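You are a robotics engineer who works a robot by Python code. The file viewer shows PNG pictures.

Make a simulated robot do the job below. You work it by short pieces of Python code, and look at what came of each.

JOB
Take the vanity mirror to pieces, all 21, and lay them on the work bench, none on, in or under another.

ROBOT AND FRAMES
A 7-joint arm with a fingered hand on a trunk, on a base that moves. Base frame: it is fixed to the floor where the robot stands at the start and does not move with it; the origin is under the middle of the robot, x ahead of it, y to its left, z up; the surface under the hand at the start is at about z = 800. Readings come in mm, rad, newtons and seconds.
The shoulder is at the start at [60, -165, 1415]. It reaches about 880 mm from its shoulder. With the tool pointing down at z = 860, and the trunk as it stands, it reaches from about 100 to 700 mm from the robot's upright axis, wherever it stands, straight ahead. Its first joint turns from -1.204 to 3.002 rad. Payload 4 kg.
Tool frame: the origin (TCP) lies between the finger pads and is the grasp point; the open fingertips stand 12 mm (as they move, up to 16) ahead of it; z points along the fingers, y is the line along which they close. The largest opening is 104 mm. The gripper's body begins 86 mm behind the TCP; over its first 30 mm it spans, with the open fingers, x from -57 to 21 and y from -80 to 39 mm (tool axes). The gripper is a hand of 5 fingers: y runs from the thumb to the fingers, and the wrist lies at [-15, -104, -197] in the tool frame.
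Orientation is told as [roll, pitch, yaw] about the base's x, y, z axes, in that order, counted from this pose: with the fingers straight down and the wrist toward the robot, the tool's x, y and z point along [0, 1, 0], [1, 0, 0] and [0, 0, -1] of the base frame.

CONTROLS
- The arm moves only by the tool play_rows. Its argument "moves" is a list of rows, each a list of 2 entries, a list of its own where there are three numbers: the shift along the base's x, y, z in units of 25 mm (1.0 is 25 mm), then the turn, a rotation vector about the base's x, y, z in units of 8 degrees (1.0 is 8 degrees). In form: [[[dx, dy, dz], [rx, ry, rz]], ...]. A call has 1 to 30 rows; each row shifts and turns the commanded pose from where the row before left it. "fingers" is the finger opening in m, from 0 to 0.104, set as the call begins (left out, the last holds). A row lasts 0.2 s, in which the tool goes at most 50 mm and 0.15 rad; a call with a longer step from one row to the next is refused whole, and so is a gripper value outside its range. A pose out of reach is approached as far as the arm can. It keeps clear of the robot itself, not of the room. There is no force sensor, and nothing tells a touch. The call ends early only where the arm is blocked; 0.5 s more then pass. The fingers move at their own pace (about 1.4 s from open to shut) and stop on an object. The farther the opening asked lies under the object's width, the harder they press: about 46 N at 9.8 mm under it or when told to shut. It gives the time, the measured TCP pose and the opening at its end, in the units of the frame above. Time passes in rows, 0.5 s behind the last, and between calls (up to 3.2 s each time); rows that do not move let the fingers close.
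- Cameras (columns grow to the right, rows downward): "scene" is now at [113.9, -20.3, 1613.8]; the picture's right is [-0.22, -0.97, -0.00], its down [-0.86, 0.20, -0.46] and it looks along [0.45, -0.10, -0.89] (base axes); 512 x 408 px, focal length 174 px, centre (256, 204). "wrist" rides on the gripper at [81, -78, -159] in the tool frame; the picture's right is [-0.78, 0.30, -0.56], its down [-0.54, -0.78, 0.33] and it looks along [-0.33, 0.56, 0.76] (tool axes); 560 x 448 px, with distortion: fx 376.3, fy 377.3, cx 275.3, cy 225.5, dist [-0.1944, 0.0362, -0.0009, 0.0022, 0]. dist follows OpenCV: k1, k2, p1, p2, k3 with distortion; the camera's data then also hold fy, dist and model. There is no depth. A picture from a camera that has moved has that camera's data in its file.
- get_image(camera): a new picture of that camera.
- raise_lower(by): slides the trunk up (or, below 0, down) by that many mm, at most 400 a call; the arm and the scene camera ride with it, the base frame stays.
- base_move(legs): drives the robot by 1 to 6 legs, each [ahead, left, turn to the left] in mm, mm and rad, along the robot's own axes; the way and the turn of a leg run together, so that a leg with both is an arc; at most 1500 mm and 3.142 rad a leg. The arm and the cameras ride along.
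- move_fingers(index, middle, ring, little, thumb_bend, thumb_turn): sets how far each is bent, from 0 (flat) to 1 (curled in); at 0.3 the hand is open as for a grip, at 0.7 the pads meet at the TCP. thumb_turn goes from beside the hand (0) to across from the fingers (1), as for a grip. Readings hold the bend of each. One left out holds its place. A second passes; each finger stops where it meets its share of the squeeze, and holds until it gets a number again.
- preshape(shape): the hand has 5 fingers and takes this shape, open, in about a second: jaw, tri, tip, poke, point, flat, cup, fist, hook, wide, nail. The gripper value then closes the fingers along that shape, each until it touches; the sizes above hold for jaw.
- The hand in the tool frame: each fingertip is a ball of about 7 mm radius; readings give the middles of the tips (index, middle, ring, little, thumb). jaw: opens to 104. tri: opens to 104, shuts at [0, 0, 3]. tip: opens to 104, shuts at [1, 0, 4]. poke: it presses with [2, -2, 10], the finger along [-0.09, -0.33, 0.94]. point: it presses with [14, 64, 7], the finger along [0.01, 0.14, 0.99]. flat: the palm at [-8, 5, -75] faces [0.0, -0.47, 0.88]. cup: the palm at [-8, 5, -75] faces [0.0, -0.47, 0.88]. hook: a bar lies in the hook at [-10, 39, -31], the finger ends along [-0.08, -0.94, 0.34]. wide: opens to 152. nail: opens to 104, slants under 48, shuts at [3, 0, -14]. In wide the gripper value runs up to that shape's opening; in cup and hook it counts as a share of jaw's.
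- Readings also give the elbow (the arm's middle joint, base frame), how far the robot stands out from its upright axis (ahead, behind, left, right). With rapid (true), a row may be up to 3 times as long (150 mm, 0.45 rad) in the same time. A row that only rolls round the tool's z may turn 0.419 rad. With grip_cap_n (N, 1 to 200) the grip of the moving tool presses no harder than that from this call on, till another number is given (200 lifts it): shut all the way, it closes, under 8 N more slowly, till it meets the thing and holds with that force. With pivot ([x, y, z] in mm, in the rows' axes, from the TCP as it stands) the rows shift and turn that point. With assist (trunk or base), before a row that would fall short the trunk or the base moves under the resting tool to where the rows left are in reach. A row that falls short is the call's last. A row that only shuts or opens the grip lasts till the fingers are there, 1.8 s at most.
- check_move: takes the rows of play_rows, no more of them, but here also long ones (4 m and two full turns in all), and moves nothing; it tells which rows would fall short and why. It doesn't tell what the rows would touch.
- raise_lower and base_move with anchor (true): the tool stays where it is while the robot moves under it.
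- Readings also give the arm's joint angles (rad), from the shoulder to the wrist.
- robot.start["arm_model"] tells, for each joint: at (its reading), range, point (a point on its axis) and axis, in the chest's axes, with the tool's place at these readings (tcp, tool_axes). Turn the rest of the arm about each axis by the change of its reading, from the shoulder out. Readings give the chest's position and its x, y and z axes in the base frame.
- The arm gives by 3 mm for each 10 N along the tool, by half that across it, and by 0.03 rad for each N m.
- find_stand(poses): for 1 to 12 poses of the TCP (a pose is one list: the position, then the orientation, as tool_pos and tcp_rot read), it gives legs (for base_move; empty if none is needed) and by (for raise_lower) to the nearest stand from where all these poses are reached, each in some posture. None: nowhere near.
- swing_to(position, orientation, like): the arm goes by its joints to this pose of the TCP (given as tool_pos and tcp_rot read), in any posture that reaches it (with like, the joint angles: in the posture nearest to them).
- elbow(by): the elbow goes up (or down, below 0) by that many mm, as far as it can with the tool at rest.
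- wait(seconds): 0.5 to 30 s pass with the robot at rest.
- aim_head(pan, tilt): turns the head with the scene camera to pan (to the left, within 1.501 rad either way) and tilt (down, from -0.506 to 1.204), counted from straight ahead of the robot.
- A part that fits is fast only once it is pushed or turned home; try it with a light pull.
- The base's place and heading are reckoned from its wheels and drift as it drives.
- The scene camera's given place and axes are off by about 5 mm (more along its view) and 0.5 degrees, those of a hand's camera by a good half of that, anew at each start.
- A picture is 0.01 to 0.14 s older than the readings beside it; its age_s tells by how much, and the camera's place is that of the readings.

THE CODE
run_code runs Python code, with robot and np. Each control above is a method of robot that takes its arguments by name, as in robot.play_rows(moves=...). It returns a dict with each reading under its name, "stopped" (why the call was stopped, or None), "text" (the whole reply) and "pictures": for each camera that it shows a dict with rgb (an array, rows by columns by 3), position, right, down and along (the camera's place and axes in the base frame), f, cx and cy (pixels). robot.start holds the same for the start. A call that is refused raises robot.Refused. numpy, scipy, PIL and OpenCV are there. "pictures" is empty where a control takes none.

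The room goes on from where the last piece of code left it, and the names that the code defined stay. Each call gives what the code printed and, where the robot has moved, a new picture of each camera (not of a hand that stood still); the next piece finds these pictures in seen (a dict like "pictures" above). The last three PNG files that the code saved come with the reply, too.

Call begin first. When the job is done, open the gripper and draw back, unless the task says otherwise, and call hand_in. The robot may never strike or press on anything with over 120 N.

Request:
begin()

```text
The code runs in /workdir/runs/start0.
time_s: 0.0
tool_pos: [288.1, -483.2, 992.4]
tcp_rot: [0.002, 0.001, 0.0]
opening: 103.7
shape: jaw
bend: [0.3, 0.3, 0.3, 0.3, 0.3, 0.97]
fingertips: [[6.0, 57.8, 3.5], [-10.7, 59.0, 3.7], [-27.3, 58.6, 0.1], [-42.4, 56.9, -19.6], [0.4, -58.5, 1.5]]
joint angles: [-0.548, 0.442, 0.834, 1.899, 1.026, -1.187, -0.565]
elbow: [-85.2, -321.6, 1150.4]
trunk travel left (down, up): [-910.0, 0.0]
robot x, y, heading: [0.4, -0.9, -0.003]
stands out: [363.0, 240.0, 240.0, 550.0]
chest position: [-0.4, -6.4, 1415.6]
chest axes: [[1.0, 0.0, 0.0], [0.0, 1.0, 0.0035], [0.0, -0.0035, 1.0]]
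head pan, tilt: [-0.223, 1.087]
at 0 s; pictures: scene, wrist
```

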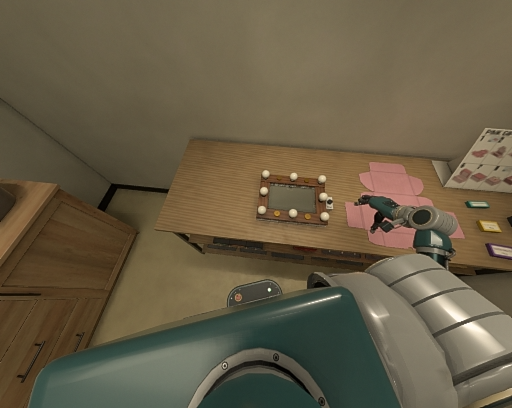

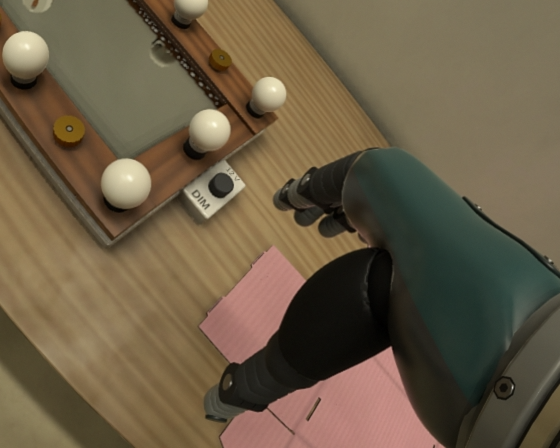

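```python
import numpy as np, cv2, json, time
from PIL import Image
st=robot.start
for k,v in st.items():
    if k=='pictures':
        for c,p in v.items():
            print(c,{kk:(vv if kk!='rgb' else vv.shape) for kk,vv in p.items()})
    else: print(k,v)
im=st['pictures']['scene']['rgb']
Image.fromarray(im[130:270,220:380]).resize((1280,1120),Image.LANCZOS).save('a.png')
Image.fromarray(st['pictures']['wrist']['rgb']).resize((1120,896),Image.LANCZOS).save('b.png')
```

```text
stopped None
text time_s: 0.0
tool_pos: [288.1, -483.2, 992.4]
tcp_rot: [0.002, 0.001, 0.0]
opening: 103.7
shape: jaw
bend: [0.3, 0.3, 0.3, 0.3, 0.3, 0.97]
fingertips: [[6.0, 57.8, 3.5], [-10.7, 59.0, 3.7], [-27.3, 58.6, 0.1], [-42.4, 56.9, -19.6], [0.4, -58.5, 1.5]]
joint angles: [-0.548, 0.442, 0.834, 1.899, 1.026, -1.187, -0.565]
elbow: [-85.2, -321.6, 1150.4]
trunk travel left (down, up): [-910.0, 0.0]
robot x, y, heading: [0.4, -0.9, -0.003]
stands out: [363.0, 240.0, 240.0, 550.0]
chest position: [-0.4, -6.4, 1415.6]
chest axes: [[1.0, 0.0, 0.0], [0.0, 1.0, 0.0035], [0.0, -0.0035, 1.0]]
head pan, tilt: [-0.223, 1.087]
time_s 0.0
tool_pos [288.1, -483.2, 992.4]
tcp_rot [0.002, 0.001, 0.0]
opening 103.7
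shape jaw
bend [0.3, 0.3, 0.3, 0.3, 0.3, 0.97]
fingertips [[6.0, 57.8, 3.5], [-10.7, 59.0, 3.7], [-27.3, 58.6, 0.1], [-42.4, 56.9, -19.6], [0.4, -58.5, 1.5]]
joint angles [-0.548, 0.442, 0.834, 1.899, 1.026, -1.187, -0.565]
elbow [-85.2, -321.6, 1150.4]
trunk travel left (down, up) [-910.0, 0.0]
robot x, y, heading [0.4, -0.9, -0.003]
stands out [363.0, 240.0, 240.0, 550.0]
chest position [-0.4, -6.4, 1415.6]
chest axes [[1.0, 0.0, 0.0], [0.0, 1.0, 0.0035], [0.0, -0.0035, 1.0]]
head pan, tilt [-0.223, 1.087]
scene {'position': array([ 113.9,  -20.3, 1613.8]), 'right': array([-0.2224, -0.975 , -0.0034]), 'down': array([-0.8635,  0.1986, -0.4636]), 'along': array([ 0.4526, -0.1001, -0.8861]), 'f': 174.5, 'cx': 256.0, 'cy': 204.0, 'age_s': 0.028, 'rgb': (408, 512, 3)}
wrist {'position': array([ 209.2, -402. , 1153.1]), 'right': array([ 0.2953, -0.7767,  0.5562]), 'down': array([-0.7775, -0.5337, -0.3326]), 'along': array([ 0.5553, -0.3343, -0.7616]), 'f': 376.3, 'cx': 275.3, 'cy': 225.5, 'fy': 377.3, 'dist': array([-0.1944,  0.0362, -0.0009,  0.0022,  0.    ]), 'model': 'radial', 'age_s': 0.036, 'rgb': (448, 560, 3)}
arm_model {'at': [-0.54786, 0.44157, 0.83409, 1.89892, 1.0266, -1.18647, -0.56531], 'range': [[-1.15192, 2.96706], [-0.40143, 2.56563], [-2.56563, 2.56563], [0.03491, 2.51327], [-2.86234, 2.86234], [-2.00713, 2.00713], [-3.00197, 3.00197]], 'point': [[60.0, -90.1, 0.2], [60.0, -160.1, 0.5], [12.0, -203.9, -78.1], [-85.3, -319.7, -263.0], [-2.4, -382.9, -260.1], [182.8, -490.7, -222.1], [215.9, -491.0, -266.0]], 'axis': [[0.0, -1.0, 0.0035], [-0.8536, 0.0018, 0.5209], [-0.471, -0.43, -0.7703], [-0.4827, -0.6052, 0.633], [0.8507, -0.4956, 0.1749], [-0.4278, -0.8463, -0.3175], [0.6021, -0.0048, -0.7984]], 'slides': [False, False, False, False, False, False, False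], 'tcp': [287.3, -476.9, -419.4], 'tool_axes': [[0.0, 1.0, -0.006], [1.0, 0.0, 0.0003], [0.0003, -0.006, -1.0]]}
at 0 s; pictures: a.png, b.png
```

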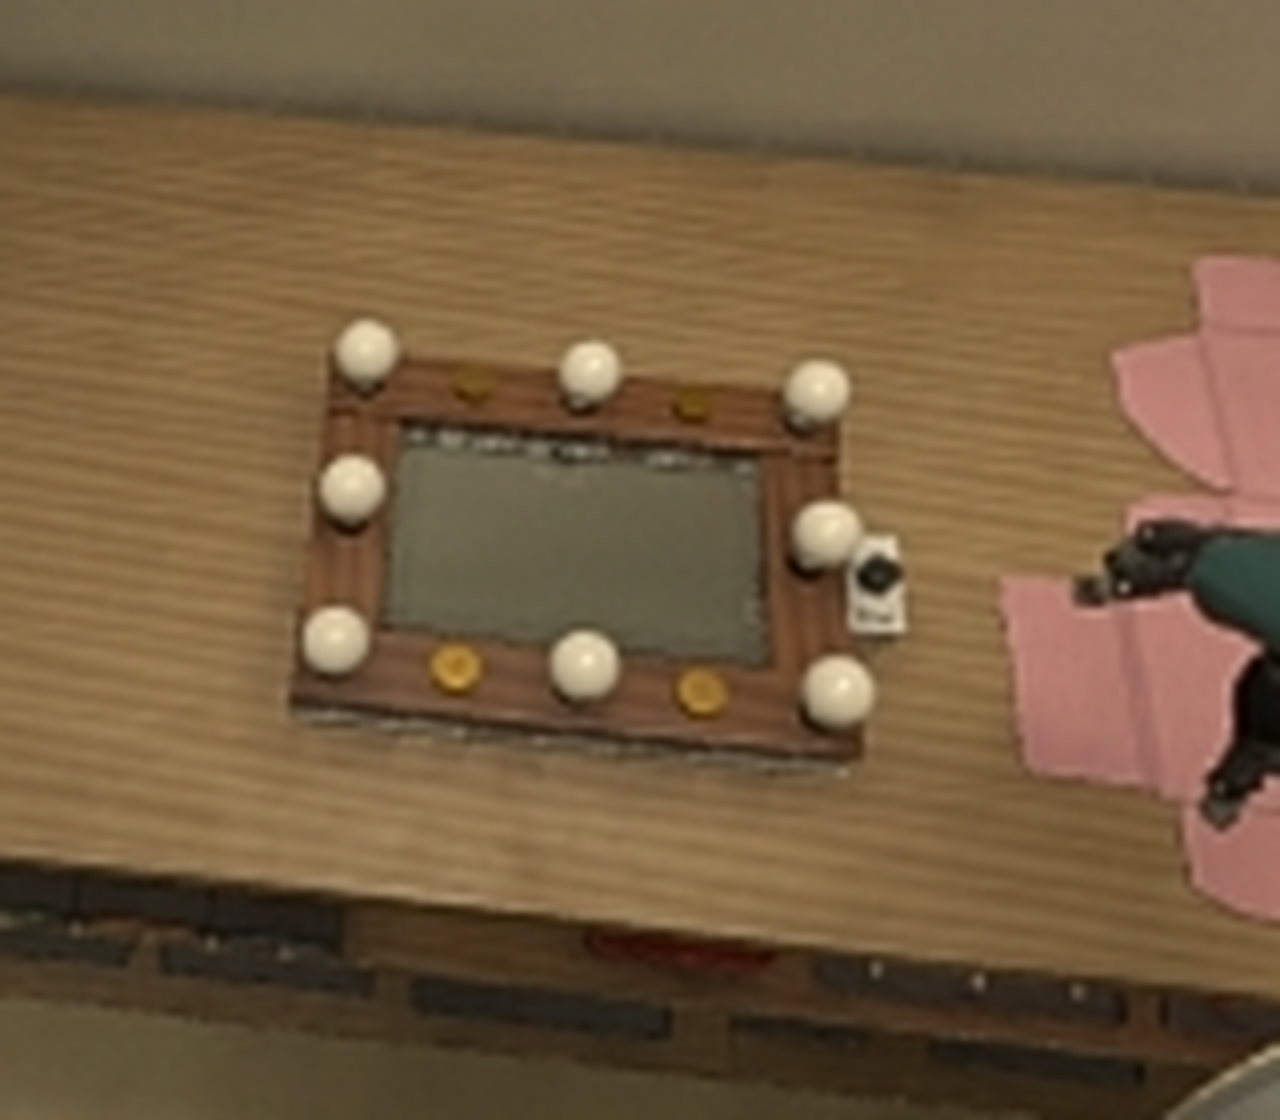

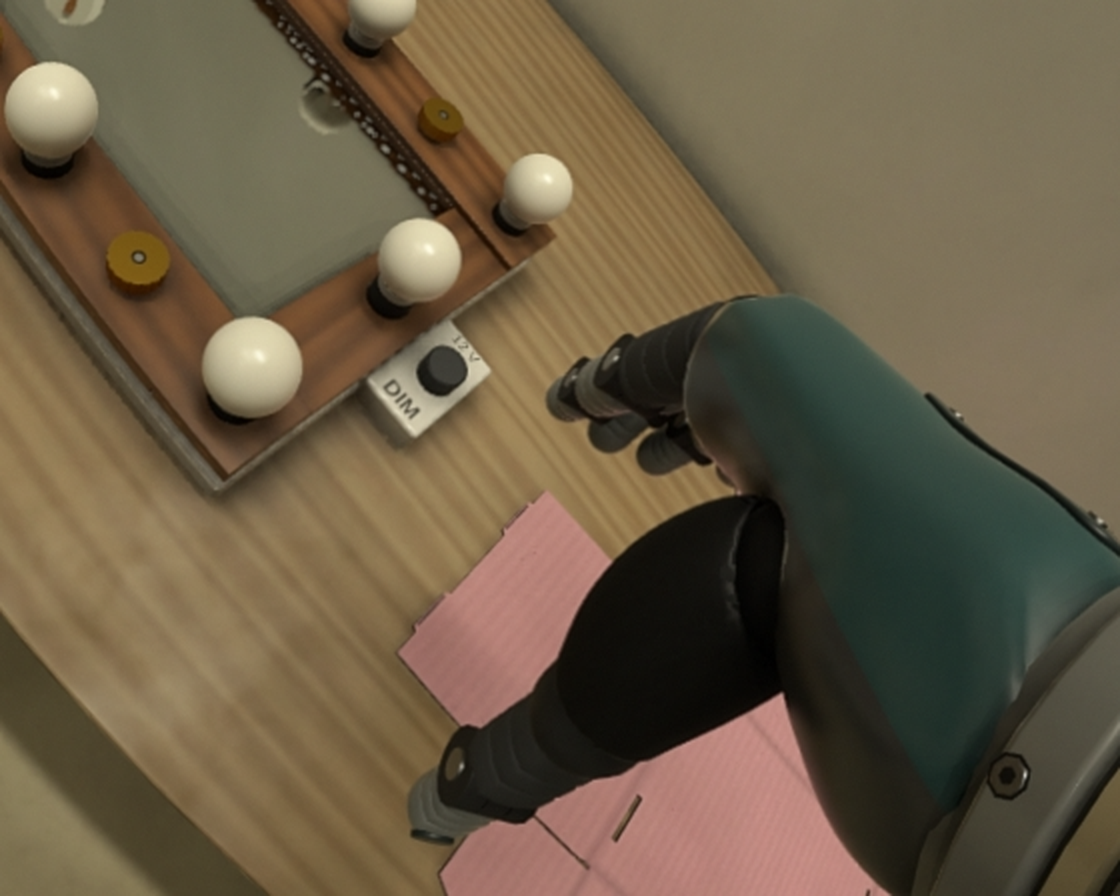

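```python
from scipy.spatial.transform import Rotation as Rot
np.set_printoptions(precision=3,suppress=True,linewidth=150)
R0=np.array([[0,1,0],[1,0,0],[0,0,-1.]]).T
def rpy2R(r): return Rot.from_euler('xyz',r).as_matrix()@R0
def R2rpy(R): return Rot.from_matrix(R@R0.T).as_euler('xyz')
def ray(p,u,v):
    fy=p.get('fy',p['f'])
    if 'dist' in p:
        K=np.array([[p['f'],0,p['cx']],[0,fy,p['cy']],[0,0,1]])
        x,y=cv2.undistortPointsIter(np.array([[[u,v]]],float),K,np.array(p['dist']),None,None,(3,50,1e-9))[0,0]
    else: x,y=(u-p['cx'])/p['f'],(v-p['cy'])/fy
    d=np.array(p['along'])+x*np.array(p['right'])+y*np.array(p['down'])
    return d/np.linalg.norm(d)
def bp(p,u,v,z):
    d=ray(p,u,v); o=np.array(p['position']); return o+d*(z-o[2])/d[2]
def proj(p,X):
    X=np.atleast_2d(np.array(X,float))-p['position']
    z=X@p['along']; x=X@p['right']/z; y=X@p['down']/z
    fy=p.get('fy',p['f'])
    if 'dist' in p:
        k1,k2,p1,p2,k3=p['dist']; r2=x*x+y*y; c=1+k1*r2+k2*r2**2+k3*r2**3
        x,y=x*c+2*p1*x*y+p2*(r2+2*x*x), y*c+p1*(r2+2*y*y)+2*p2*x*y
    return np.stack([p['f']*x+p['cx'],fy*y+p['cy']],1)
def tri(obs):
    A=np.zeros((3,3));b=np.zeros(3)
    for p,u,v in obs:
        d=ray(p,u,v);M=np.eye(3)-np.outer(d,d);A+=M;b+=M@p['position']
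    X=np.linalg.solve(A,b)
    return X,[np.round(proj(p,X)[0]-[u,v],1) for p,u,v in obs]
S0=st['pictures']['scene'];W0=st['pictures']['wrist']
for n,uv in dict(FL=(155,229),BL=(191,138),Fr=(430,262),Br=(430,159),mFL=(256.5,219),mFR=(327.5,226),mBR=(325,180),pinkL=(345,202),pinkL2=(349,226)).items():
    print(n,bp(S0,*uv,800))
def s2(u,v): return (220+(u+.5)/8-.5,130+(v+.5)/8-.5)
def w2(u,v): return ((u+.5)/2-.5,(v+.5)/2-.5)
for n,a,b in [('bFR',(838,692),(252,367)),('bMR',(827,535),(419,260)),('bBR',(818,392),(538,188)),('bFM',(585,665),(51,108)),('nFR',(701,690),(139,257)),('nBR',(692,399),(443,115)),('knob',(880,570),(446,367))]:
    print(n,tri([(S0,*s2(*a)),(W0,*w2(*b))]))
```

```text
FL [505.679 401.5   800.   ]
BL [1102.677  195.3    800.   ]
Fr [  70.097 -805.025  800.   ]
Br [  593.253 -1207.827   800.   ]
mFL [445.882 -95.727 800.   ]
mFR [ 331.22  -428.567  800.   ]
mBR [ 591.522 -527.09   800.   ]
pinkL [ 435.785 -573.26   800.   ]
pinkL2 [ 307.561 -531.689  800.   ]
bFR (array([ 354.451, -388.778,  889.557]), [array([-0. ,  0.1]), array([ 0.4, -0.3])])
bMR (array([ 450.797, -422.395,  888.845]), [array([-0.2,  0.3]), array([ 1.6, -0.6])])
bBR (array([ 549.475, -457.01 ,  887.792]), [array([-0.4,  0.5]), array([ 2.7, -0.5])])
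bFM (array([ 403.423, -256.073,  886.199]), [array([-0. ,  0.2]), array([ 0.7, -0.4])])
nFR (array([ 380.444, -322.783,  867.446]), [array([-0. ,  0.2]), array([ 0.8, -0.5])])
nBR (array([ 577.152, -390.001,  864.562]), [array([-0.2,  0.4]), array([ 1.9, -0.5])])
knob (array([ 437.236, -465.173,  851.399]), [array([-0.2,  0.3]), array([ 1.7, -0.7])])
at 0 s; pictures: none, as the robot has not moved
```

```python
last=dict(st)
def upd(r):
    global last
    last=r
    if r.get('stopped'): print('STOPPED:',r['stopped'])
    return r
def cur(): return np.array(last['tool_pos'],float), rpy2R(last['tcp_rot'])
def mkrows(p0,Ra,p1,Rb,step=40,astep=0.13,nmin=1):
    d=np.array(p1,float)-p0; rv=Rot.from_matrix(Rb@Ra.T).as_rotvec()
    n=int(max(nmin,np.ceil(np.linalg.norm(d)/step),np.ceil(np.linalg.norm(rv)/astep)))
    return [[list(map(float,d/n/25)),list(map(float,np.degrees(rv)/n/8))] for _ in range(n)]
def chk(p1,Rb,p0=None,Ra=None):
    if p0 is None: p0,Ra=cur()
    rows=mkrows(p0,Ra,p1,Rb,step=100,astep=0.3)
    return robot.check_move(moves=rows)
def camR_tool():
    return np.array([[-0.78,0.30,-0.56],[-0.54,-0.78,0.33],[-0.33,0.56,0.76]]).T
Rt=rpy2R(st['tcp_rot'])
CR=Rt.T@np.array([W0['right'],W0['down'],W0['along']]).T
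CP=Rt.T@(W0['position']-np.array(st['tool_pos']))
print(CR,CP)
r=chk([480,-330,1080],rpy2R([0,0,0]))
print(r)
```

```text
[[-0.776 -0.534 -0.336]
 [ 0.295 -0.777  0.556]
 [-0.558  0.332  0.76 ]] [  81.521  -79.061 -160.458]
{'stopped': None, 'text': 'every row is in reach\nfingertips at the last pose, as now bent (base frame): [[537.0, -323.0, 1078.0], [538.0, -340.0, 1077.0], [538.0, -357.0, 1081.0], [536.0, -372.0, 1100.0], [420.0, -329.0, 1078.0]]', 'every row is in reach': '', 'fingertips at the last pose, as now bent (base frame)': [[537.0, -323.0, 1078.0], [538.0, -340.0, 1077.0], [538.0, -357.0, 1081.0], [536.0, -372.0, 1100.0], [420.0, -329.0, 1078.0]], 'pictures': {}}
at 0 s; pictures: scene, wrist
```

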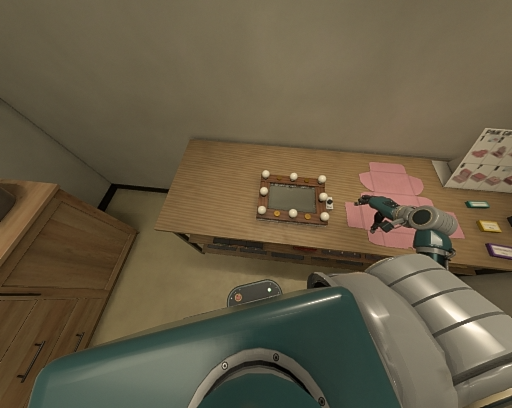

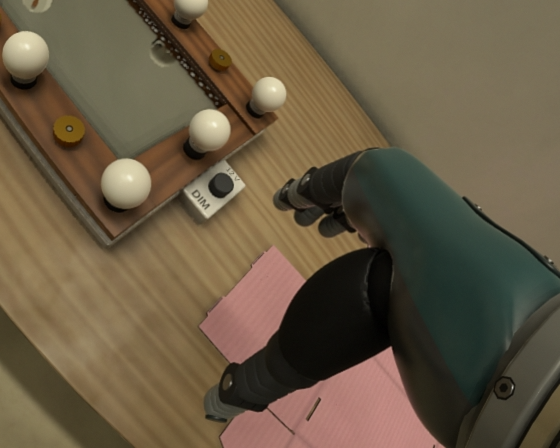

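```python
ims=[]
for pan,tilt in [(-1.2,0.7),(0.9,0.8),(-0.35,0.75)]:
    r=upd(robot.aim_head(pan=pan,tilt=tilt))
    p=r['pictures'].get('scene') or robot.get_image(camera='scene')['pictures']['scene']
    ims.append(p['rgb'])
Image.fromarray(np.hstack(ims[:2])).resize((2048,816),Image.LANCZOS).save('a.png')
print(r['text'])
```

```text
time_s: 5.9
tool_pos: [288.0, -483.1, 992.5]
tcp_rot: [0.002, 0.001, 0.0]
opening: 103.7
shape: jaw
bend: [0.3, 0.3, 0.3, 0.3, 0.3, 0.97]
fingertips: [[6.0, 57.8, 3.5], [-10.7, 59.0, 3.7], [-27.3, 58.6, 0.1], [-42.4, 56.9, -19.6], [0.4, -58.5, 1.5]]
joint angles: [-0.548, 0.442, 0.834, 1.899, 1.028, -1.187, -0.565]
elbow: [-85.2, -321.6, 1150.4]
trunk travel left (down, up): [-910.0, 0.0]
robot x, y, heading: [0.4, -0.9, -0.003]
stands out: [363.0, 240.0, 240.0, 550.0]
chest position: [-0.4, -6.5, 1415.6]
chest axes: [[1.0, 0.0, 0.0], [0.0, 1.0, 0.0035], [0.0, -0.0035, 1.0]]
head pan, tilt: [-0.349, 0.752]
at 6 s; pictures: scene, wrist
```

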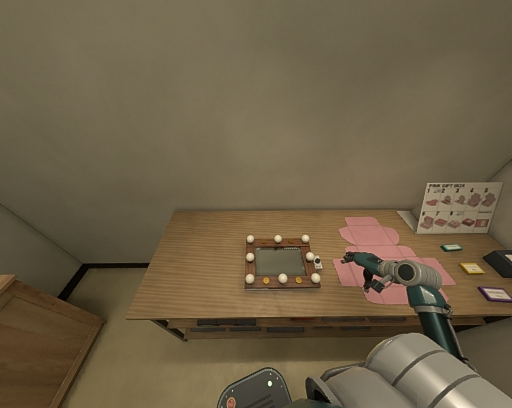

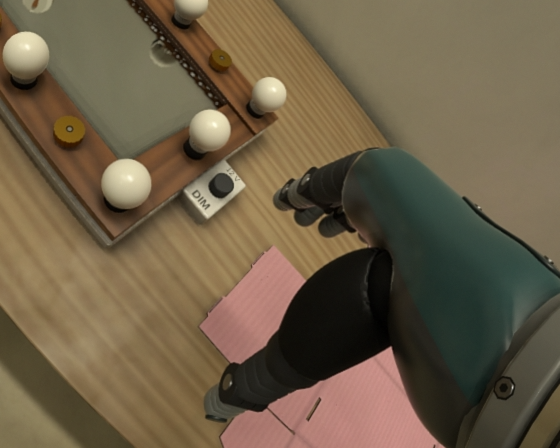

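View /workdir/runs/start0/a.png

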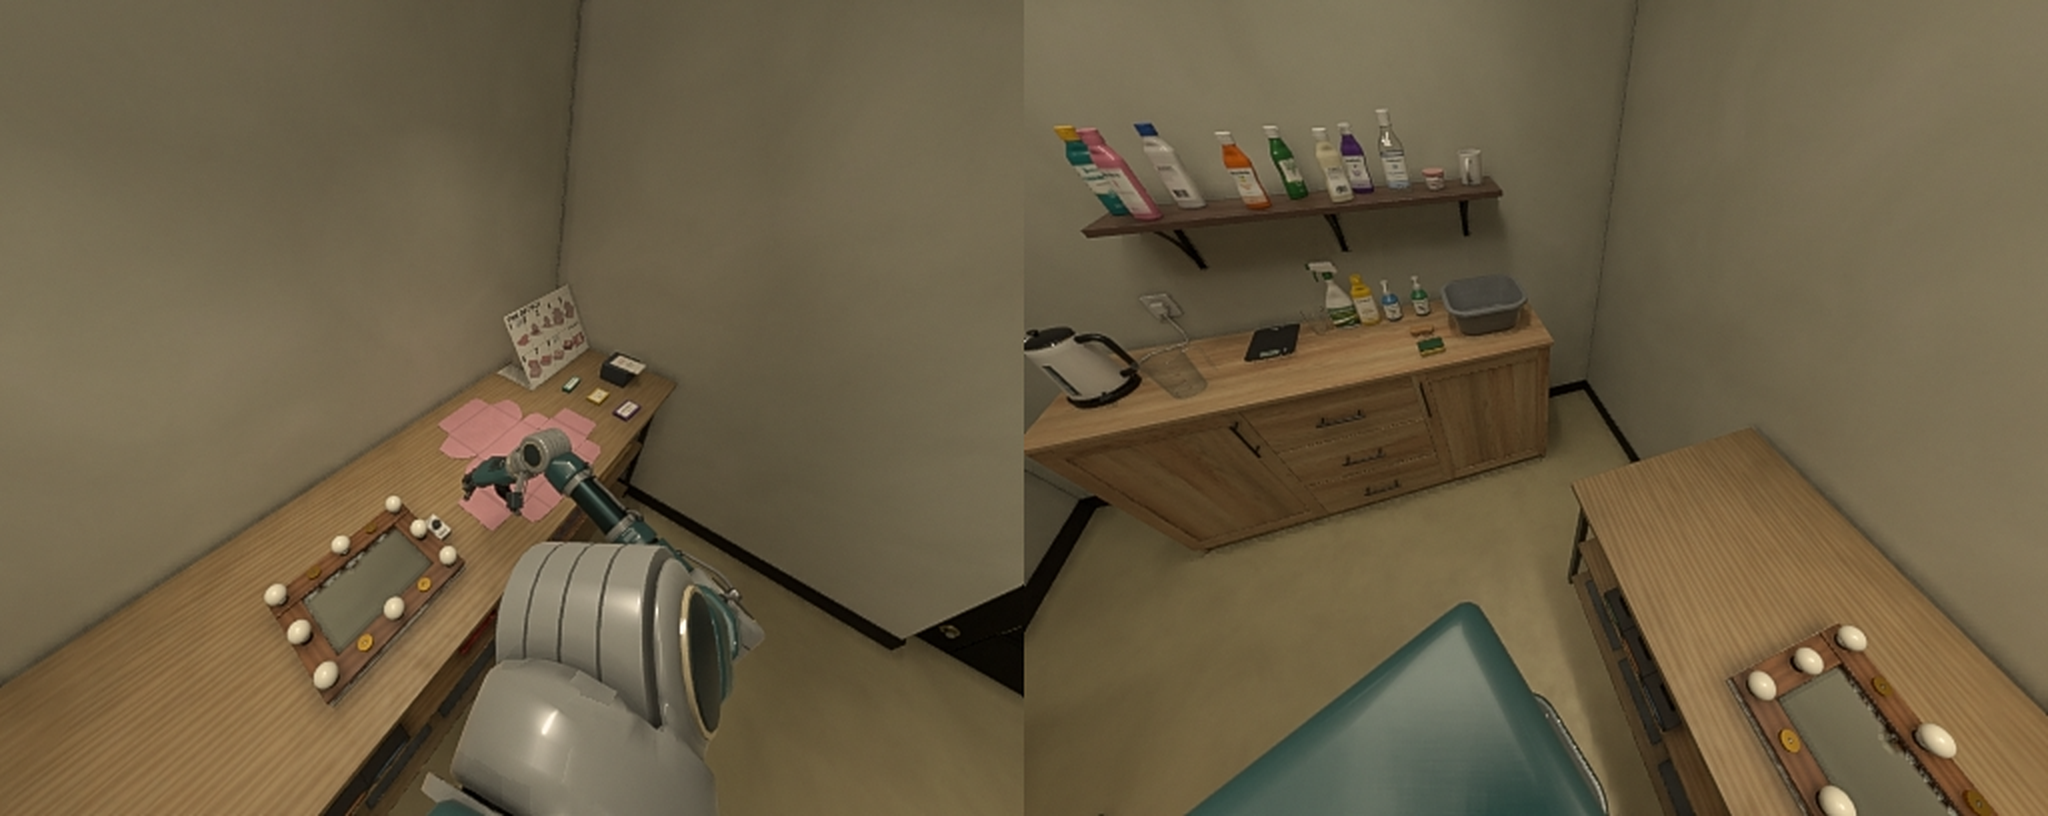

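```python
def play(rows,**kw):
    r=None
    for i in range(0,len(rows),30):
        r=upd(robot.play_rows(moves=rows[i:i+30],**kw))
        if r.get('stopped'): break
    return r
def goto(p,R=None,step=40,astep=0.13,nmin=1,**kw):
    p0,Ra=cur()
    if R is None: R=Ra
    R=np.array(R)
    if R.shape==(3,): R=rpy2R(R)
    r=play(mkrows(p0,Ra,p,R,step,astep,nmin),**kw)
    return r
def show():
    print({k:last.get(k) for k in ['time_s','tool_pos','tcp_rot','opening','joint angles']})
def snap(c='wrist'):
    return robot.get_image(camera=c)['pictures'][c]
def save(p,name='a.png',s=2,box=None):
    im=p['rgb'] if isinstance(p,dict) else p
    if box is not None:
        x0,y0,x1,y1=box; im=im[y0:y1,x0:x1]
    Image.fromarray(im).resize((int(im.shape[1]*s),int(im.shape[0]*s)),Image.BICUBIC).save(name)
V={}
goto([288,-483,1040],[0,0,0])
r=goto([400,-300,1040],[0,0,0]); show()
print(r['text'])
V['a']=snap(); save(V['a'])
```

```text
{'time_s': 9.3, 'tool_pos': [399.7, -299.3, 1040.1], 'tcp_rot': [-0.002, -0.006, -0.003], 'opening': 103.7, 'joint angles': [-0.258, 0.394, 0.323, 2.229, 0.499, -1.384, 0.002]}
time_s: 9.3
tool_pos: [399.7, -299.3, 1040.1]
tcp_rot: [-0.002, -0.006, -0.003]
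opening: 103.7
shape: jaw
bend: [0.3, 0.3, 0.3, 0.3, 0.3, 0.97]
fingertips: [[6.0, 57.8, 3.5], [-10.7, 59.0, 3.7], [-27.3, 58.6, 0.1], [-42.4, 56.9, -19.6], [0.4, -58.5, 1.5]]
joint angles: [-0.258, 0.394, 0.323, 2.229, 0.499, -1.384, 0.002]
elbow: [-1.2, -298.3, 1109.6]
joints allow a turn about the tool's z of: [1.92, -3.84]
trunk travel left (down, up): [-910.0, 0.0]
robot x, y, heading: [0.4, -0.9, -0.003]
stands out: [475.0, 240.0, 240.0, 374.0]
chest position: [0.7, -3.5, 1415.6]
chest axes: [[1.0, 0.0, -0.0008], [0.0, 1.0, 0.0027], [0.0008, -0.0027, 1.0]]
head pan, tilt: [-0.349, 0.752]
at 9 s; pictures: scene, wrist, a.png
```

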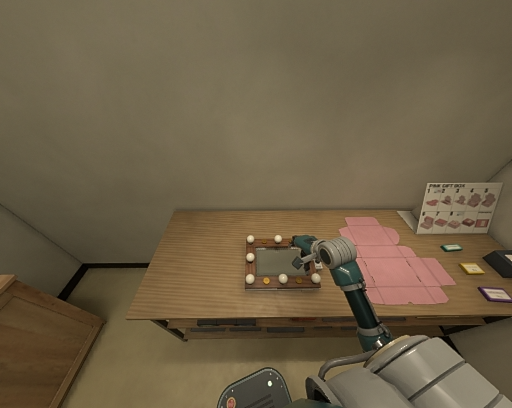

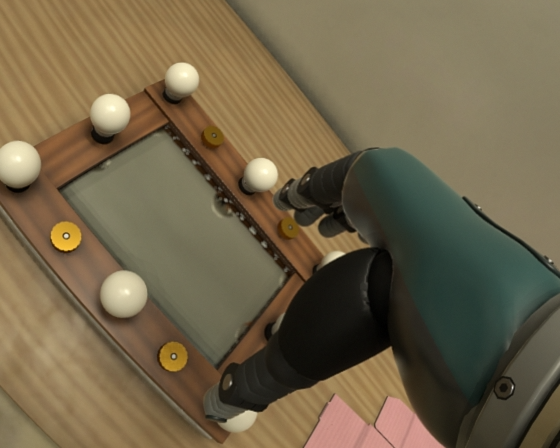

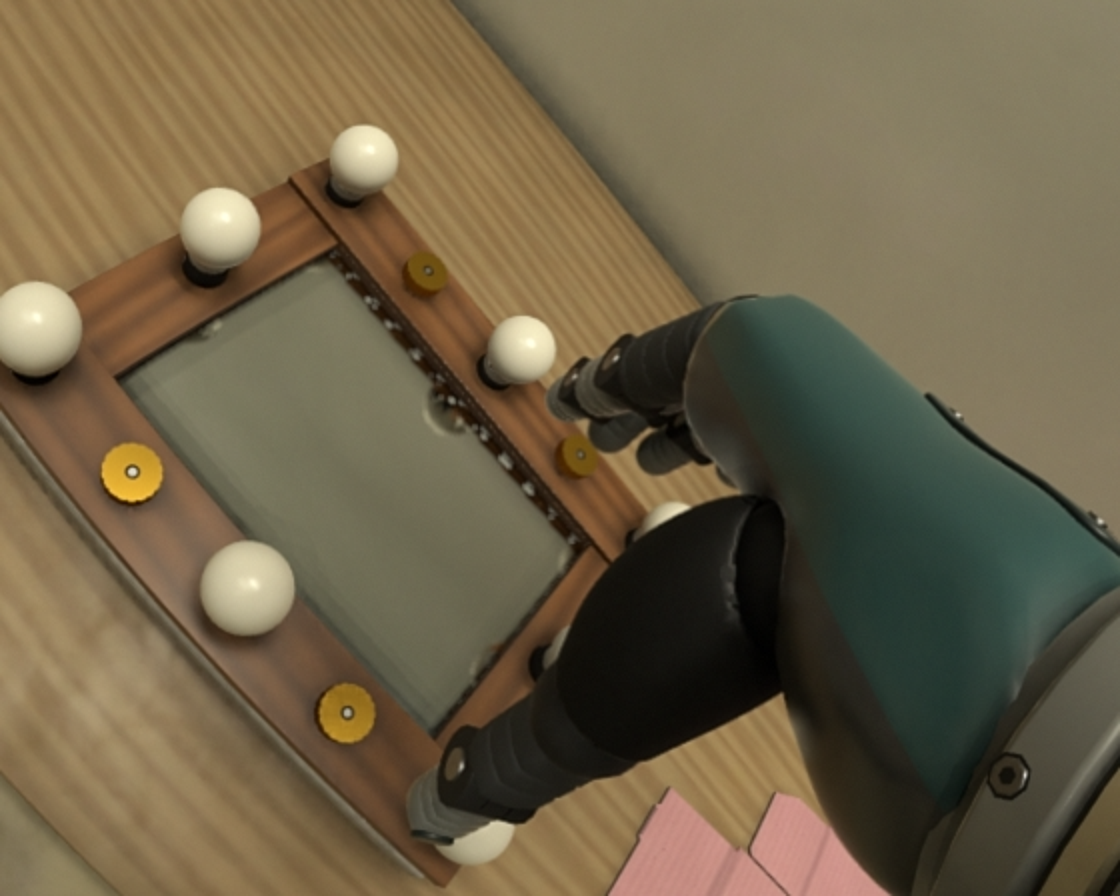

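```python
r=upd(robot.base_move(legs=[[0,0,-0.345],[20,110,0]]))
print(r['text'])
r=upd(robot.aim_head(pan=0,tilt=0.95))
V['s1']=snap('scene'); save(V['s1'],'a.png',3,(80,110,430,330))
```

```text
time_s: 12.2
tool_pos: [335.2, -315.7, 1039.2]
tcp_rot: [-0.001, -0.006, -0.34]
opening: 103.7
shape: jaw
bend: [0.3, 0.3, 0.3, 0.3, 0.3, 0.97]
fingertips: [[6.0, 57.8, 3.5], [-10.7, 59.0, 3.7], [-27.3, 58.6, 0.1], [-42.4, 56.9, -19.6], [0.4, -58.5, 1.5]]
joint angles: [-0.258, 0.394, 0.323, 2.229, 0.499, -1.384, 0.002]
elbow: [-45.2, -184.9, 1109.4]
trunk travel left (down, up): [-910.0, 0.0]
robot x, y, heading: [55.1, 98.9, -0.34]
stands out: [475.0, 240.0, 240.0, 374.0]
chest position: [56.7, 95.4, 1415.1]
chest axes: [[0.9429, -0.3332, -0.0008], [0.3332, 0.9429, 0.0025], [-0.0001, -0.0026, 1.0]]
head pan, tilt: [-0.349, 0.752]
at 13 s; pictures: scene, wrist, a.png
```

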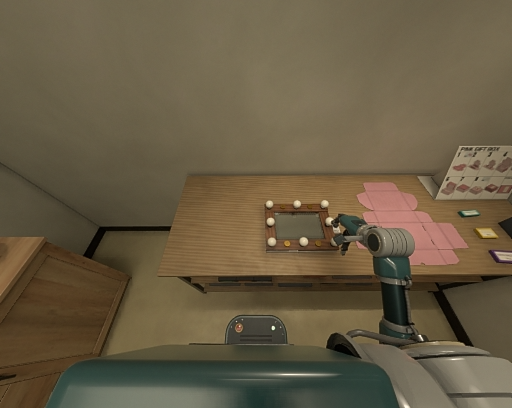

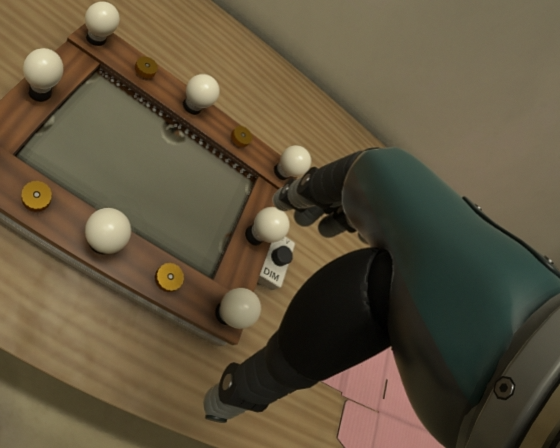

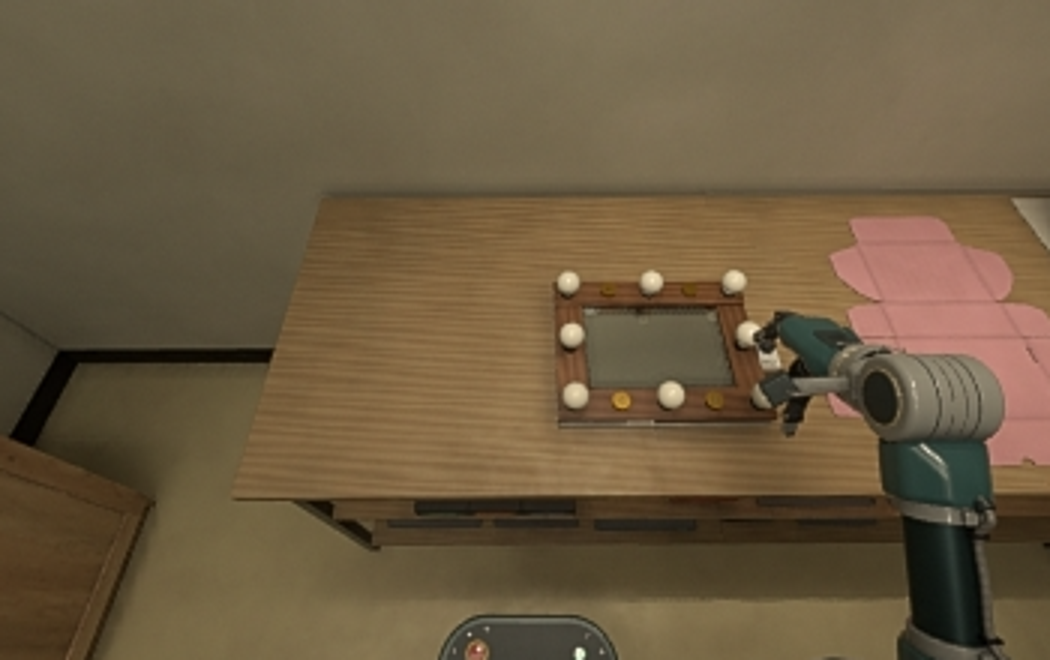

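```python
TH=-0.34
def Rz(a): return Rot.from_euler('z',a).as_matrix()
def Rx(a): return Rot.from_euler('x',a).as_matrix()
def Ry(a): return Rot.from_euler('y',a).as_matrix()
Q=Rz(TH)
def cur(): return Q.T@np.array(last['tool_pos'],float), Q.T@rpy2R(last['tcp_rot'])
def mkrows(p0,Ra,p1,Rb,step=40,astep=0.13,nmin=1):
    d=Q@(np.array(p1,float)-p0); rv=Q@Rot.from_matrix(Rb@Ra.T).as_rotvec()
    n=int(max(nmin,np.ceil(np.linalg.norm(d)/step),np.ceil(np.linalg.norm(rv)/astep)))
    return [[list(map(float,d/n/25)),list(map(float,np.degrees(rv)/n/8))] for _ in range(n)]
def cvt(p):
    p=dict(p)
    for k in ['position','right','down','along']: p[k]=Q.T@np.array(p[k])
    return p
def snap(c='wrist'):
    r=robot.get_image(camera=c)
    p=cvt(r['pictures'][c]); p['tcp']=cur(); p['tips']=np.array(last['fingertips']); return p
def show():
    p,R=cur()
    print('t',last['time_s'],'p',p.round(1),'rpy',R2rpy(R),'open',last['opening'],'q',last['joint angles'])
def lookpose(cam,target,Rnom=None):
    if Rnom is None: Rnom=rpy2R([0,0,0])
    a=np.array(target,float)-cam; a/=np.linalg.norm(a)
    a0=Rnom@CR[:,2]
    ax=np.cross(a0,a); s=np.linalg.norm(ax)
    R=Rot.from_rotvec(ax/s*np.arctan2(s,a0@a)).as_matrix()@Rnom
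    return np.array(cam)-R@CP,R
V['s1']=cvt(V['s1'])
V['b']=snap()
for n,uv in dict(FL=(158,276),BL=(187.5,175.5),Fr=(440,275.5),Br=(430,174),mFL=(266,252),mFR=(338,252),mBR=(328,204),pinkL=(357,195),pinkL2=(358,245)).items():
    print(n,bp(V['s1'],*uv,810))
show()
for cam,tg,nom in [([480,300,950],[520,0,880],[0,0,-0.8]),([330,200,960],[520,0,880],[0,0,-0.3])]:
    p,R=lookpose(np.array(cam,float),tg,rpy2R(nom)); print(p,R2rpy(R)); print(chk(p,R)['text'])
```

```text
FL [336.253 544.229 810.   ]
BL [955.747 554.019 810.   ]
Fr [ 336.04  -703.261  810.   ]
Br [  963.039 -1022.569   810.   ]
mFL [444.412  61.929 810.   ]
mFR [ 443.645 -282.291  810.   ]
mBR [ 725.592 -302.398  810.   ]
pinkL [ 790.622 -490.059  810.   ]
pinkL2 [ 478.612 -389.742  810.   ]
t 13.4 p [ 421.3 -185.6 1039.3] rpy [-0.001 -0.006 -0.   ] open 103.7 q [-0.258, 0.394, 0.323, 2.229, 0.499, -1.384, 0.003]
[474.638 113.622 887.728] [-0.411 -0.503 -0.76 ]
every row is in reach
fingertips at the last pose, as now bent (base frame): [[511.0, -97.0, 911.0], [496.0, -102.0, 917.0], [481.0, -104.0, 926.0], [470.0, -95.0, 946.0], [459.0, -6.0, 858.0]]
[433.13   50.023 885.741] [-0.311 -0.5   -0.198]
every row is in reach
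fingertips at the last pose, as now bent (base frame): [[471.0, -121.0, 909.0], [462.0, -134.0, 914.0], [450.0, -145.0, 922.0], [435.0, -146.0, 941.0], [379.0, -72.0, 856.0]]
at 13 s; pictures: scene, wrist
```

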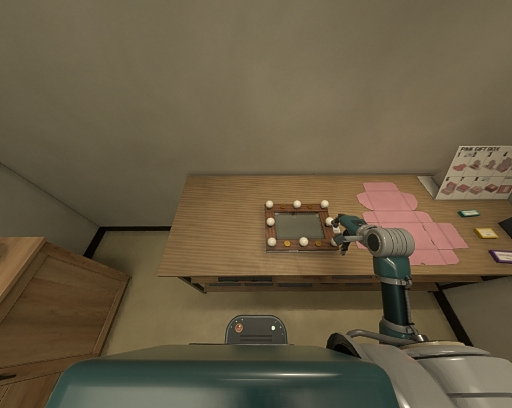

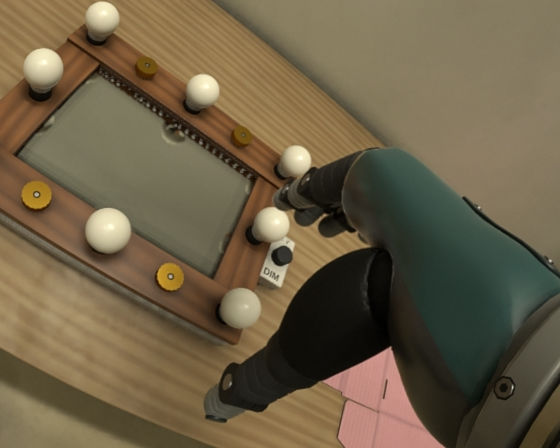

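```python
def lookpose(cam,target,Rnom=None,px=(150,200)):
    if Rnom is None: Rnom=rpy2R([0,0,0])
    cam=np.array(cam,float)
    a=np.array(target,float)-cam; a/=np.linalg.norm(a)
    d=ray(dict(f=376.3,fy=377.3,cx=275.3,cy=225.5,dist=W0['dist'],right=CR[:,0],down=CR[:,1],along=CR[:,2]),*px)
    a0=Rnom@d
    ax=np.cross(a0,a); s=np.linalg.norm(ax)
    R=Rot.from_rotvec(ax/s*np.arctan2(s,a0@a)).as_matrix()@Rnom
    return cam-R@CP,R
def tipsB(p,R): return (np.array(last['fingertips'])@R.T+p).round(0)
for cam,tg,nom in [([470,290,960],[560,60,850],[0,0,-0.9]),([300,150,960],[450,0,850],[0,0,-0.6]),([230,-100,950],[450,-100,850],[0,0,0])]:
    p,R=lookpose(cam,tg,rpy2R(nom)); print(p,R2rpy(R)); print(chk(p,R)['text'][:200]); print(tipsB(p,R), p+R@[-15,-104,-197])
```

```text
[461.269 104.816 894.626] [-0.235 -0.621 -0.937]
would fall short: row 4 (row 4: the arm would meet the robot's body; short by 17.0 mm and 0.052 rad; the last pose is in reach with the trunk moved by -150.0 mm; with assist the robot looks for a plac
[[495.  68. 924.]
 [481.  59. 928.]
 [466.  54. 934.]
 [449.  59. 951.]
 [434. 142. 859.]] [369.216 283.036 992.677]
[360.985 -18.602 879.394] [-0.136 -0.579 -0.615]
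every row is in reach
fingertips at the last pose, as now bent (base frame): [[366.0, -176.0, 908.0], [352.0, -186.0, 910.0], [337.0, -193.0, 915.0], [319.0, -189.0, 931.0], [304.0, -99.0, 846.0]]
[[406. -43. 907.]
 [396. -57. 910.]
 [384. -68. 914.]
 [366. -70. 932.]
 [322.   9. 846.]] [208.617 103.535 987.636]
[ 392.061 -175.835  868.585] [ 0.004 -0.642  0.031]
every row is in reach
fingertips at the last pose, as now bent (base frame): [[357.0, -306.0, 901.0], [353.0, -322.0, 901.0], [345.0, -338.0, 904.0], [328.0, -348.0, 918.0], [265.0, -283.0, 832.0]]
[[ 440. -168.  900.]
 [ 442. -185.  901.]
 [ 440. -202.  904.]
 [ 427. -217.  918.]
 [ 346. -177.  832.]] [ 191.406 -197.922  963.978]
at 13 s; pictures: scene, wrist
```

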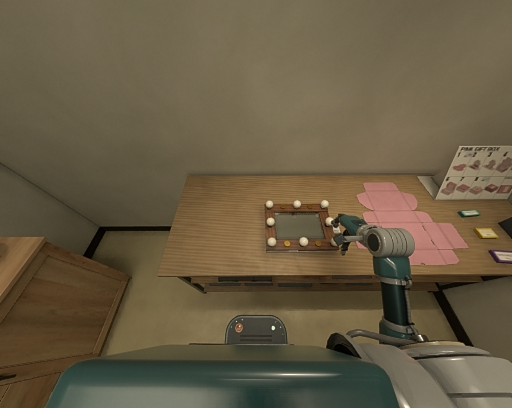

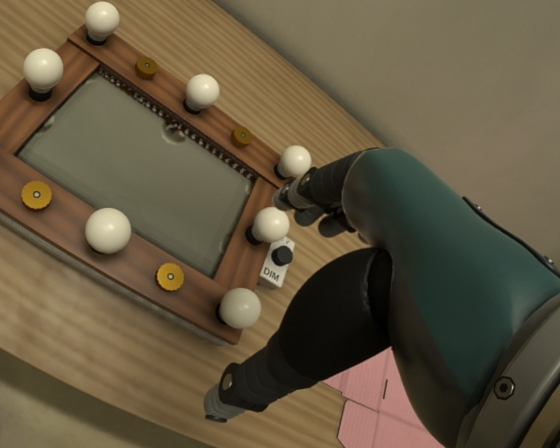

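```python
goto([400,-60,1000],[0,-0.3,-0.2],fingers=0.01)
goto([380,-40,935],[0,-0.6,-0.5]); show()
V['c']=snap(); save(V['c'],'a.png')
goto([385,-260,935],[0,-0.6,-0.1]); show()
V['d']=snap(); save(V['d'],'b.png')
```

```text
t 18.3 p [378.2 -41.6 936.9] rpy [-0.003 -0.6   -0.498] open 9.3 q [-0.494, 0.264, -0.524, 1.95, -1.335, -1.059, 1.588]
t 20.0 p [ 383.  -258.1  936.5] rpy [-0.002 -0.602 -0.1  ] open 9.3 q [-0.749, 0.939, -0.14, 1.824, -1.47, -0.539, 2.374]
at 20 s; pictures: scene, wrist, a.png, b.png
```

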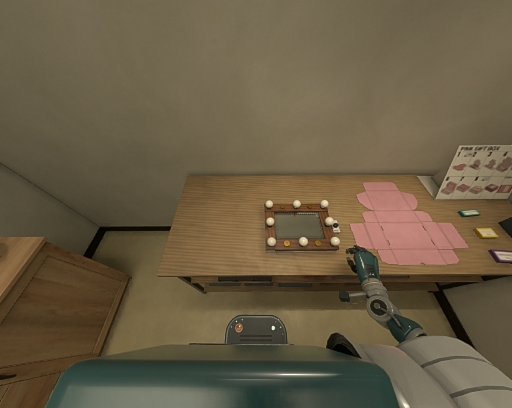

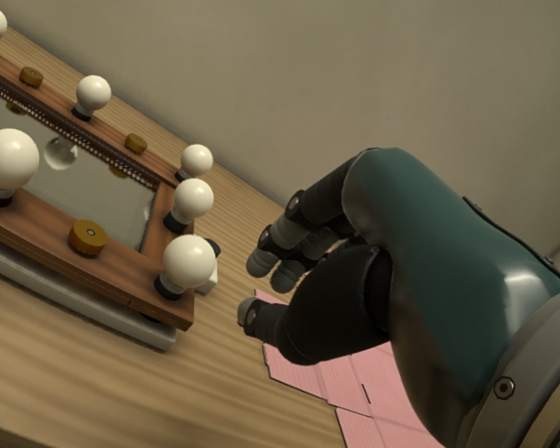

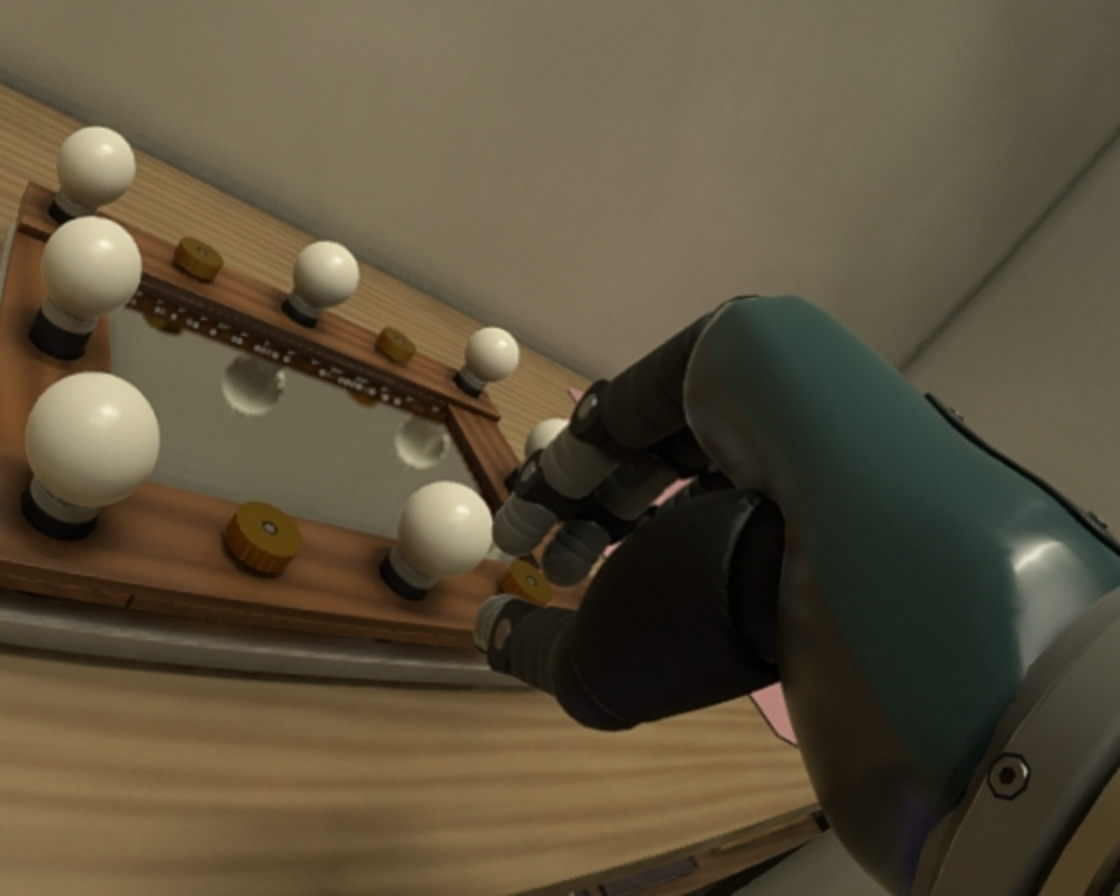

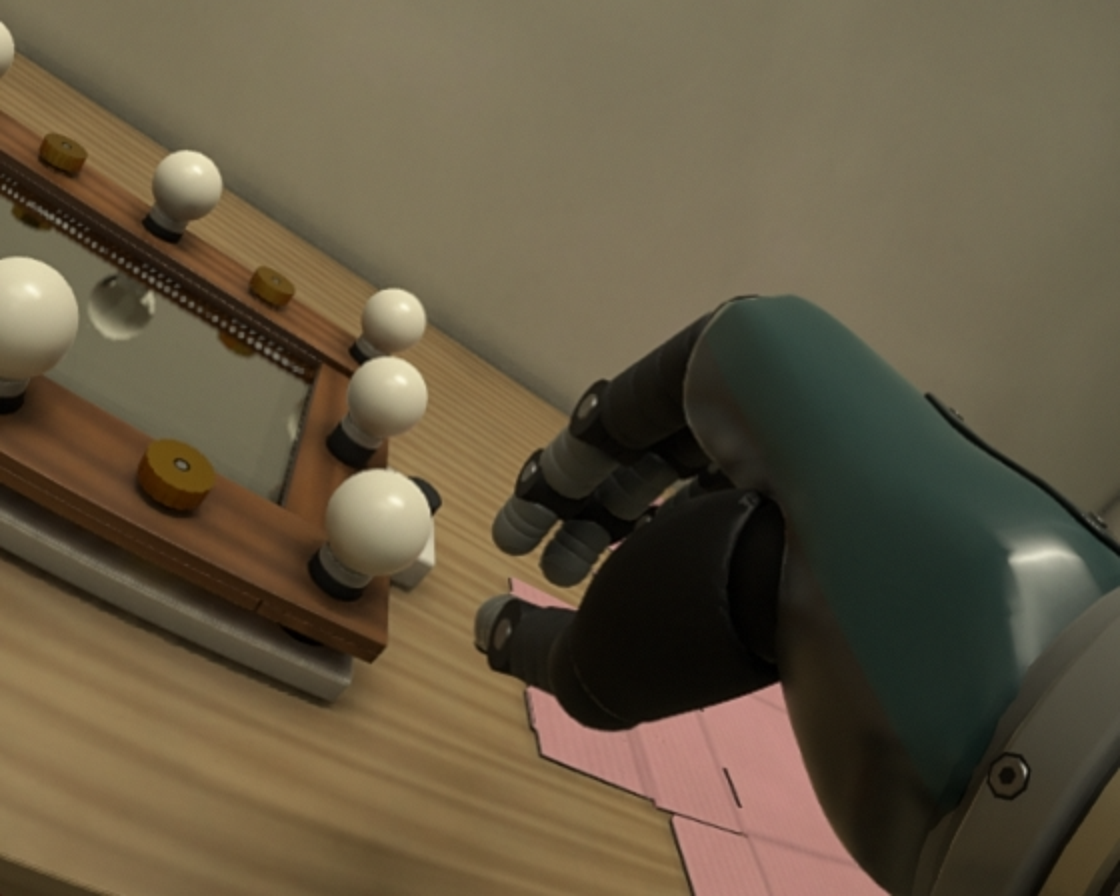

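```python
goto([430,-400,960],[0,-0.3,0.3]); 
p,R=lookpose([430,-470,1020],[570,-290,840],rpy2R([0,-0.3,0.9]),px=(150,250)); print(p,R2rpy(R),tipsB(p,R))
print(chk(p,R)['text'][:300])
```

```text
[ 573.849 -387.858  914.154] [ 0.068 -0.511  0.958] [[ 575. -374.  916.]
 [ 590. -383.  916.]
 [ 602. -393.  919.]
 [ 614. -407.  929.]
 [ 568. -396.  905.]]
would fall short: row 1, 2, 3 (row 1: joint 7 at its end (1 is at the shoulder); short by 57.0 mm and 0.279 rad; the last pose is in reach with the trunk moved by -250.0 mm; with assist the robot looks for a place from which the rows are in reach)
fingertips at the last pose, as now bent (base frame
at 21 s; pictures: scene, wrist
```

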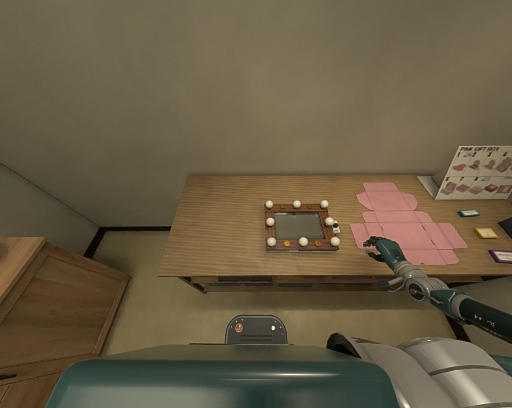

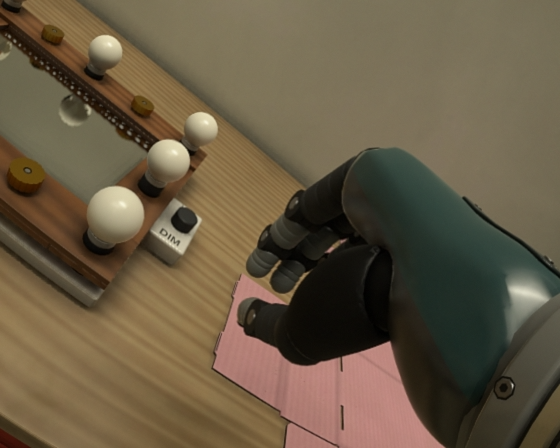

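```python
show(); print(last['text'])
V['e']=snap(); save(V['e'],'a.png',4,(0,80,280,320))
AM=st['arm_model']
q0=np.array(AM['at']); RNG=np.array(AM['range']); PT=np.array(AM['point']); AX=np.array(AM['axis']); AX/=np.linalg.norm(AX,axis=1)[:,None]
TC=np.array(AM['tcp']); TA=np.array(AM['tool_axes']).T
def fk(q,full=False):
    R=np.eye(3); t=np.zeros(3); pts=[];axs=[]
    for i in range(7):
        pts.append(R@PT[i]+t); axs.append(R@AX[i])
        Ri=Rot.from_rotvec(AX[i]*(q[i]-q0[i])).as_matrix()
        t=R@(PT[i]-Ri@PT[i])+t; R=R@Ri
    if full: return R@TC+t,R@TA,np.array(pts),np.array(axs)
    return R@TC+t,R@TA
def chest():
    return Q.T@np.array(last['chest position']), Q.T@np.array(last['chest axes']).T
cp,cR=chest()
p,R=fk(last['joint angles']); print(cp+cR@p,R2rpy(cR@R))
print(cp,cR)
```

```text
t 21.0 p [ 410.2 -338.4  945.9] rpy [-0.015 -0.438  0.121] open 9.4 q [-0.578, 1.396, -0.414, 1.618, -1.717, -0.487, 3.005]
time_s: 21.0
tool_pos: [273.9, -455.8, 945.9]
tcp_rot: [-0.015, -0.438, -0.219]
opening: 9.4
shape: jaw
bend: [0.66, 0.66, 0.66, 0.66, 0.67, 1.0]
fingertips: [[6.6, 11.1, 4.3], [-10.8, 12.4, 4.4], [-26.2, 13.1, 0.1], [-42.6, 13.8, -12.2], [-0.5, -13.0, 3.1]]
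joint angles: [-0.578, 1.396, -0.414, 1.618, -1.717, -0.487, 3.005]
elbow: [-73.5, -382.3, 1349.2]
out of reach, approached as far as the arm can: row 3 (row 3: joint 7 at its end (1 is at the shoulder); short by 32.0 mm and 0.105 rad)
joints allow a turn about the tool's z of: [3.491, 0.0]
trunk travel left (down, up): [-910.0, 0.0]
robot x, y, heading: [55.2, 99.1, -0.34]
stands out: [428.0, 240.0, 240.0, 564.0]
chest position: [55.1, 93.5, 1415.4]
chest axes: [[0.9428, -0.3334, -0.0002], [0.3334, 0.9428, 0.004], [-0.0011, -0.0038, 1.0]]
head pan, tilt: [-0.002, 0.949]
[ 411.041 -335.454  946.818] [-0.017 -0.438  0.124]
[  20.765  106.523 1415.4  ] [[ 1.    -0.     0.   ]
 [ 0.     1.    -0.004]
 [-0.     0.004  1.   ]]
at 21 s; pictures: a.png
```

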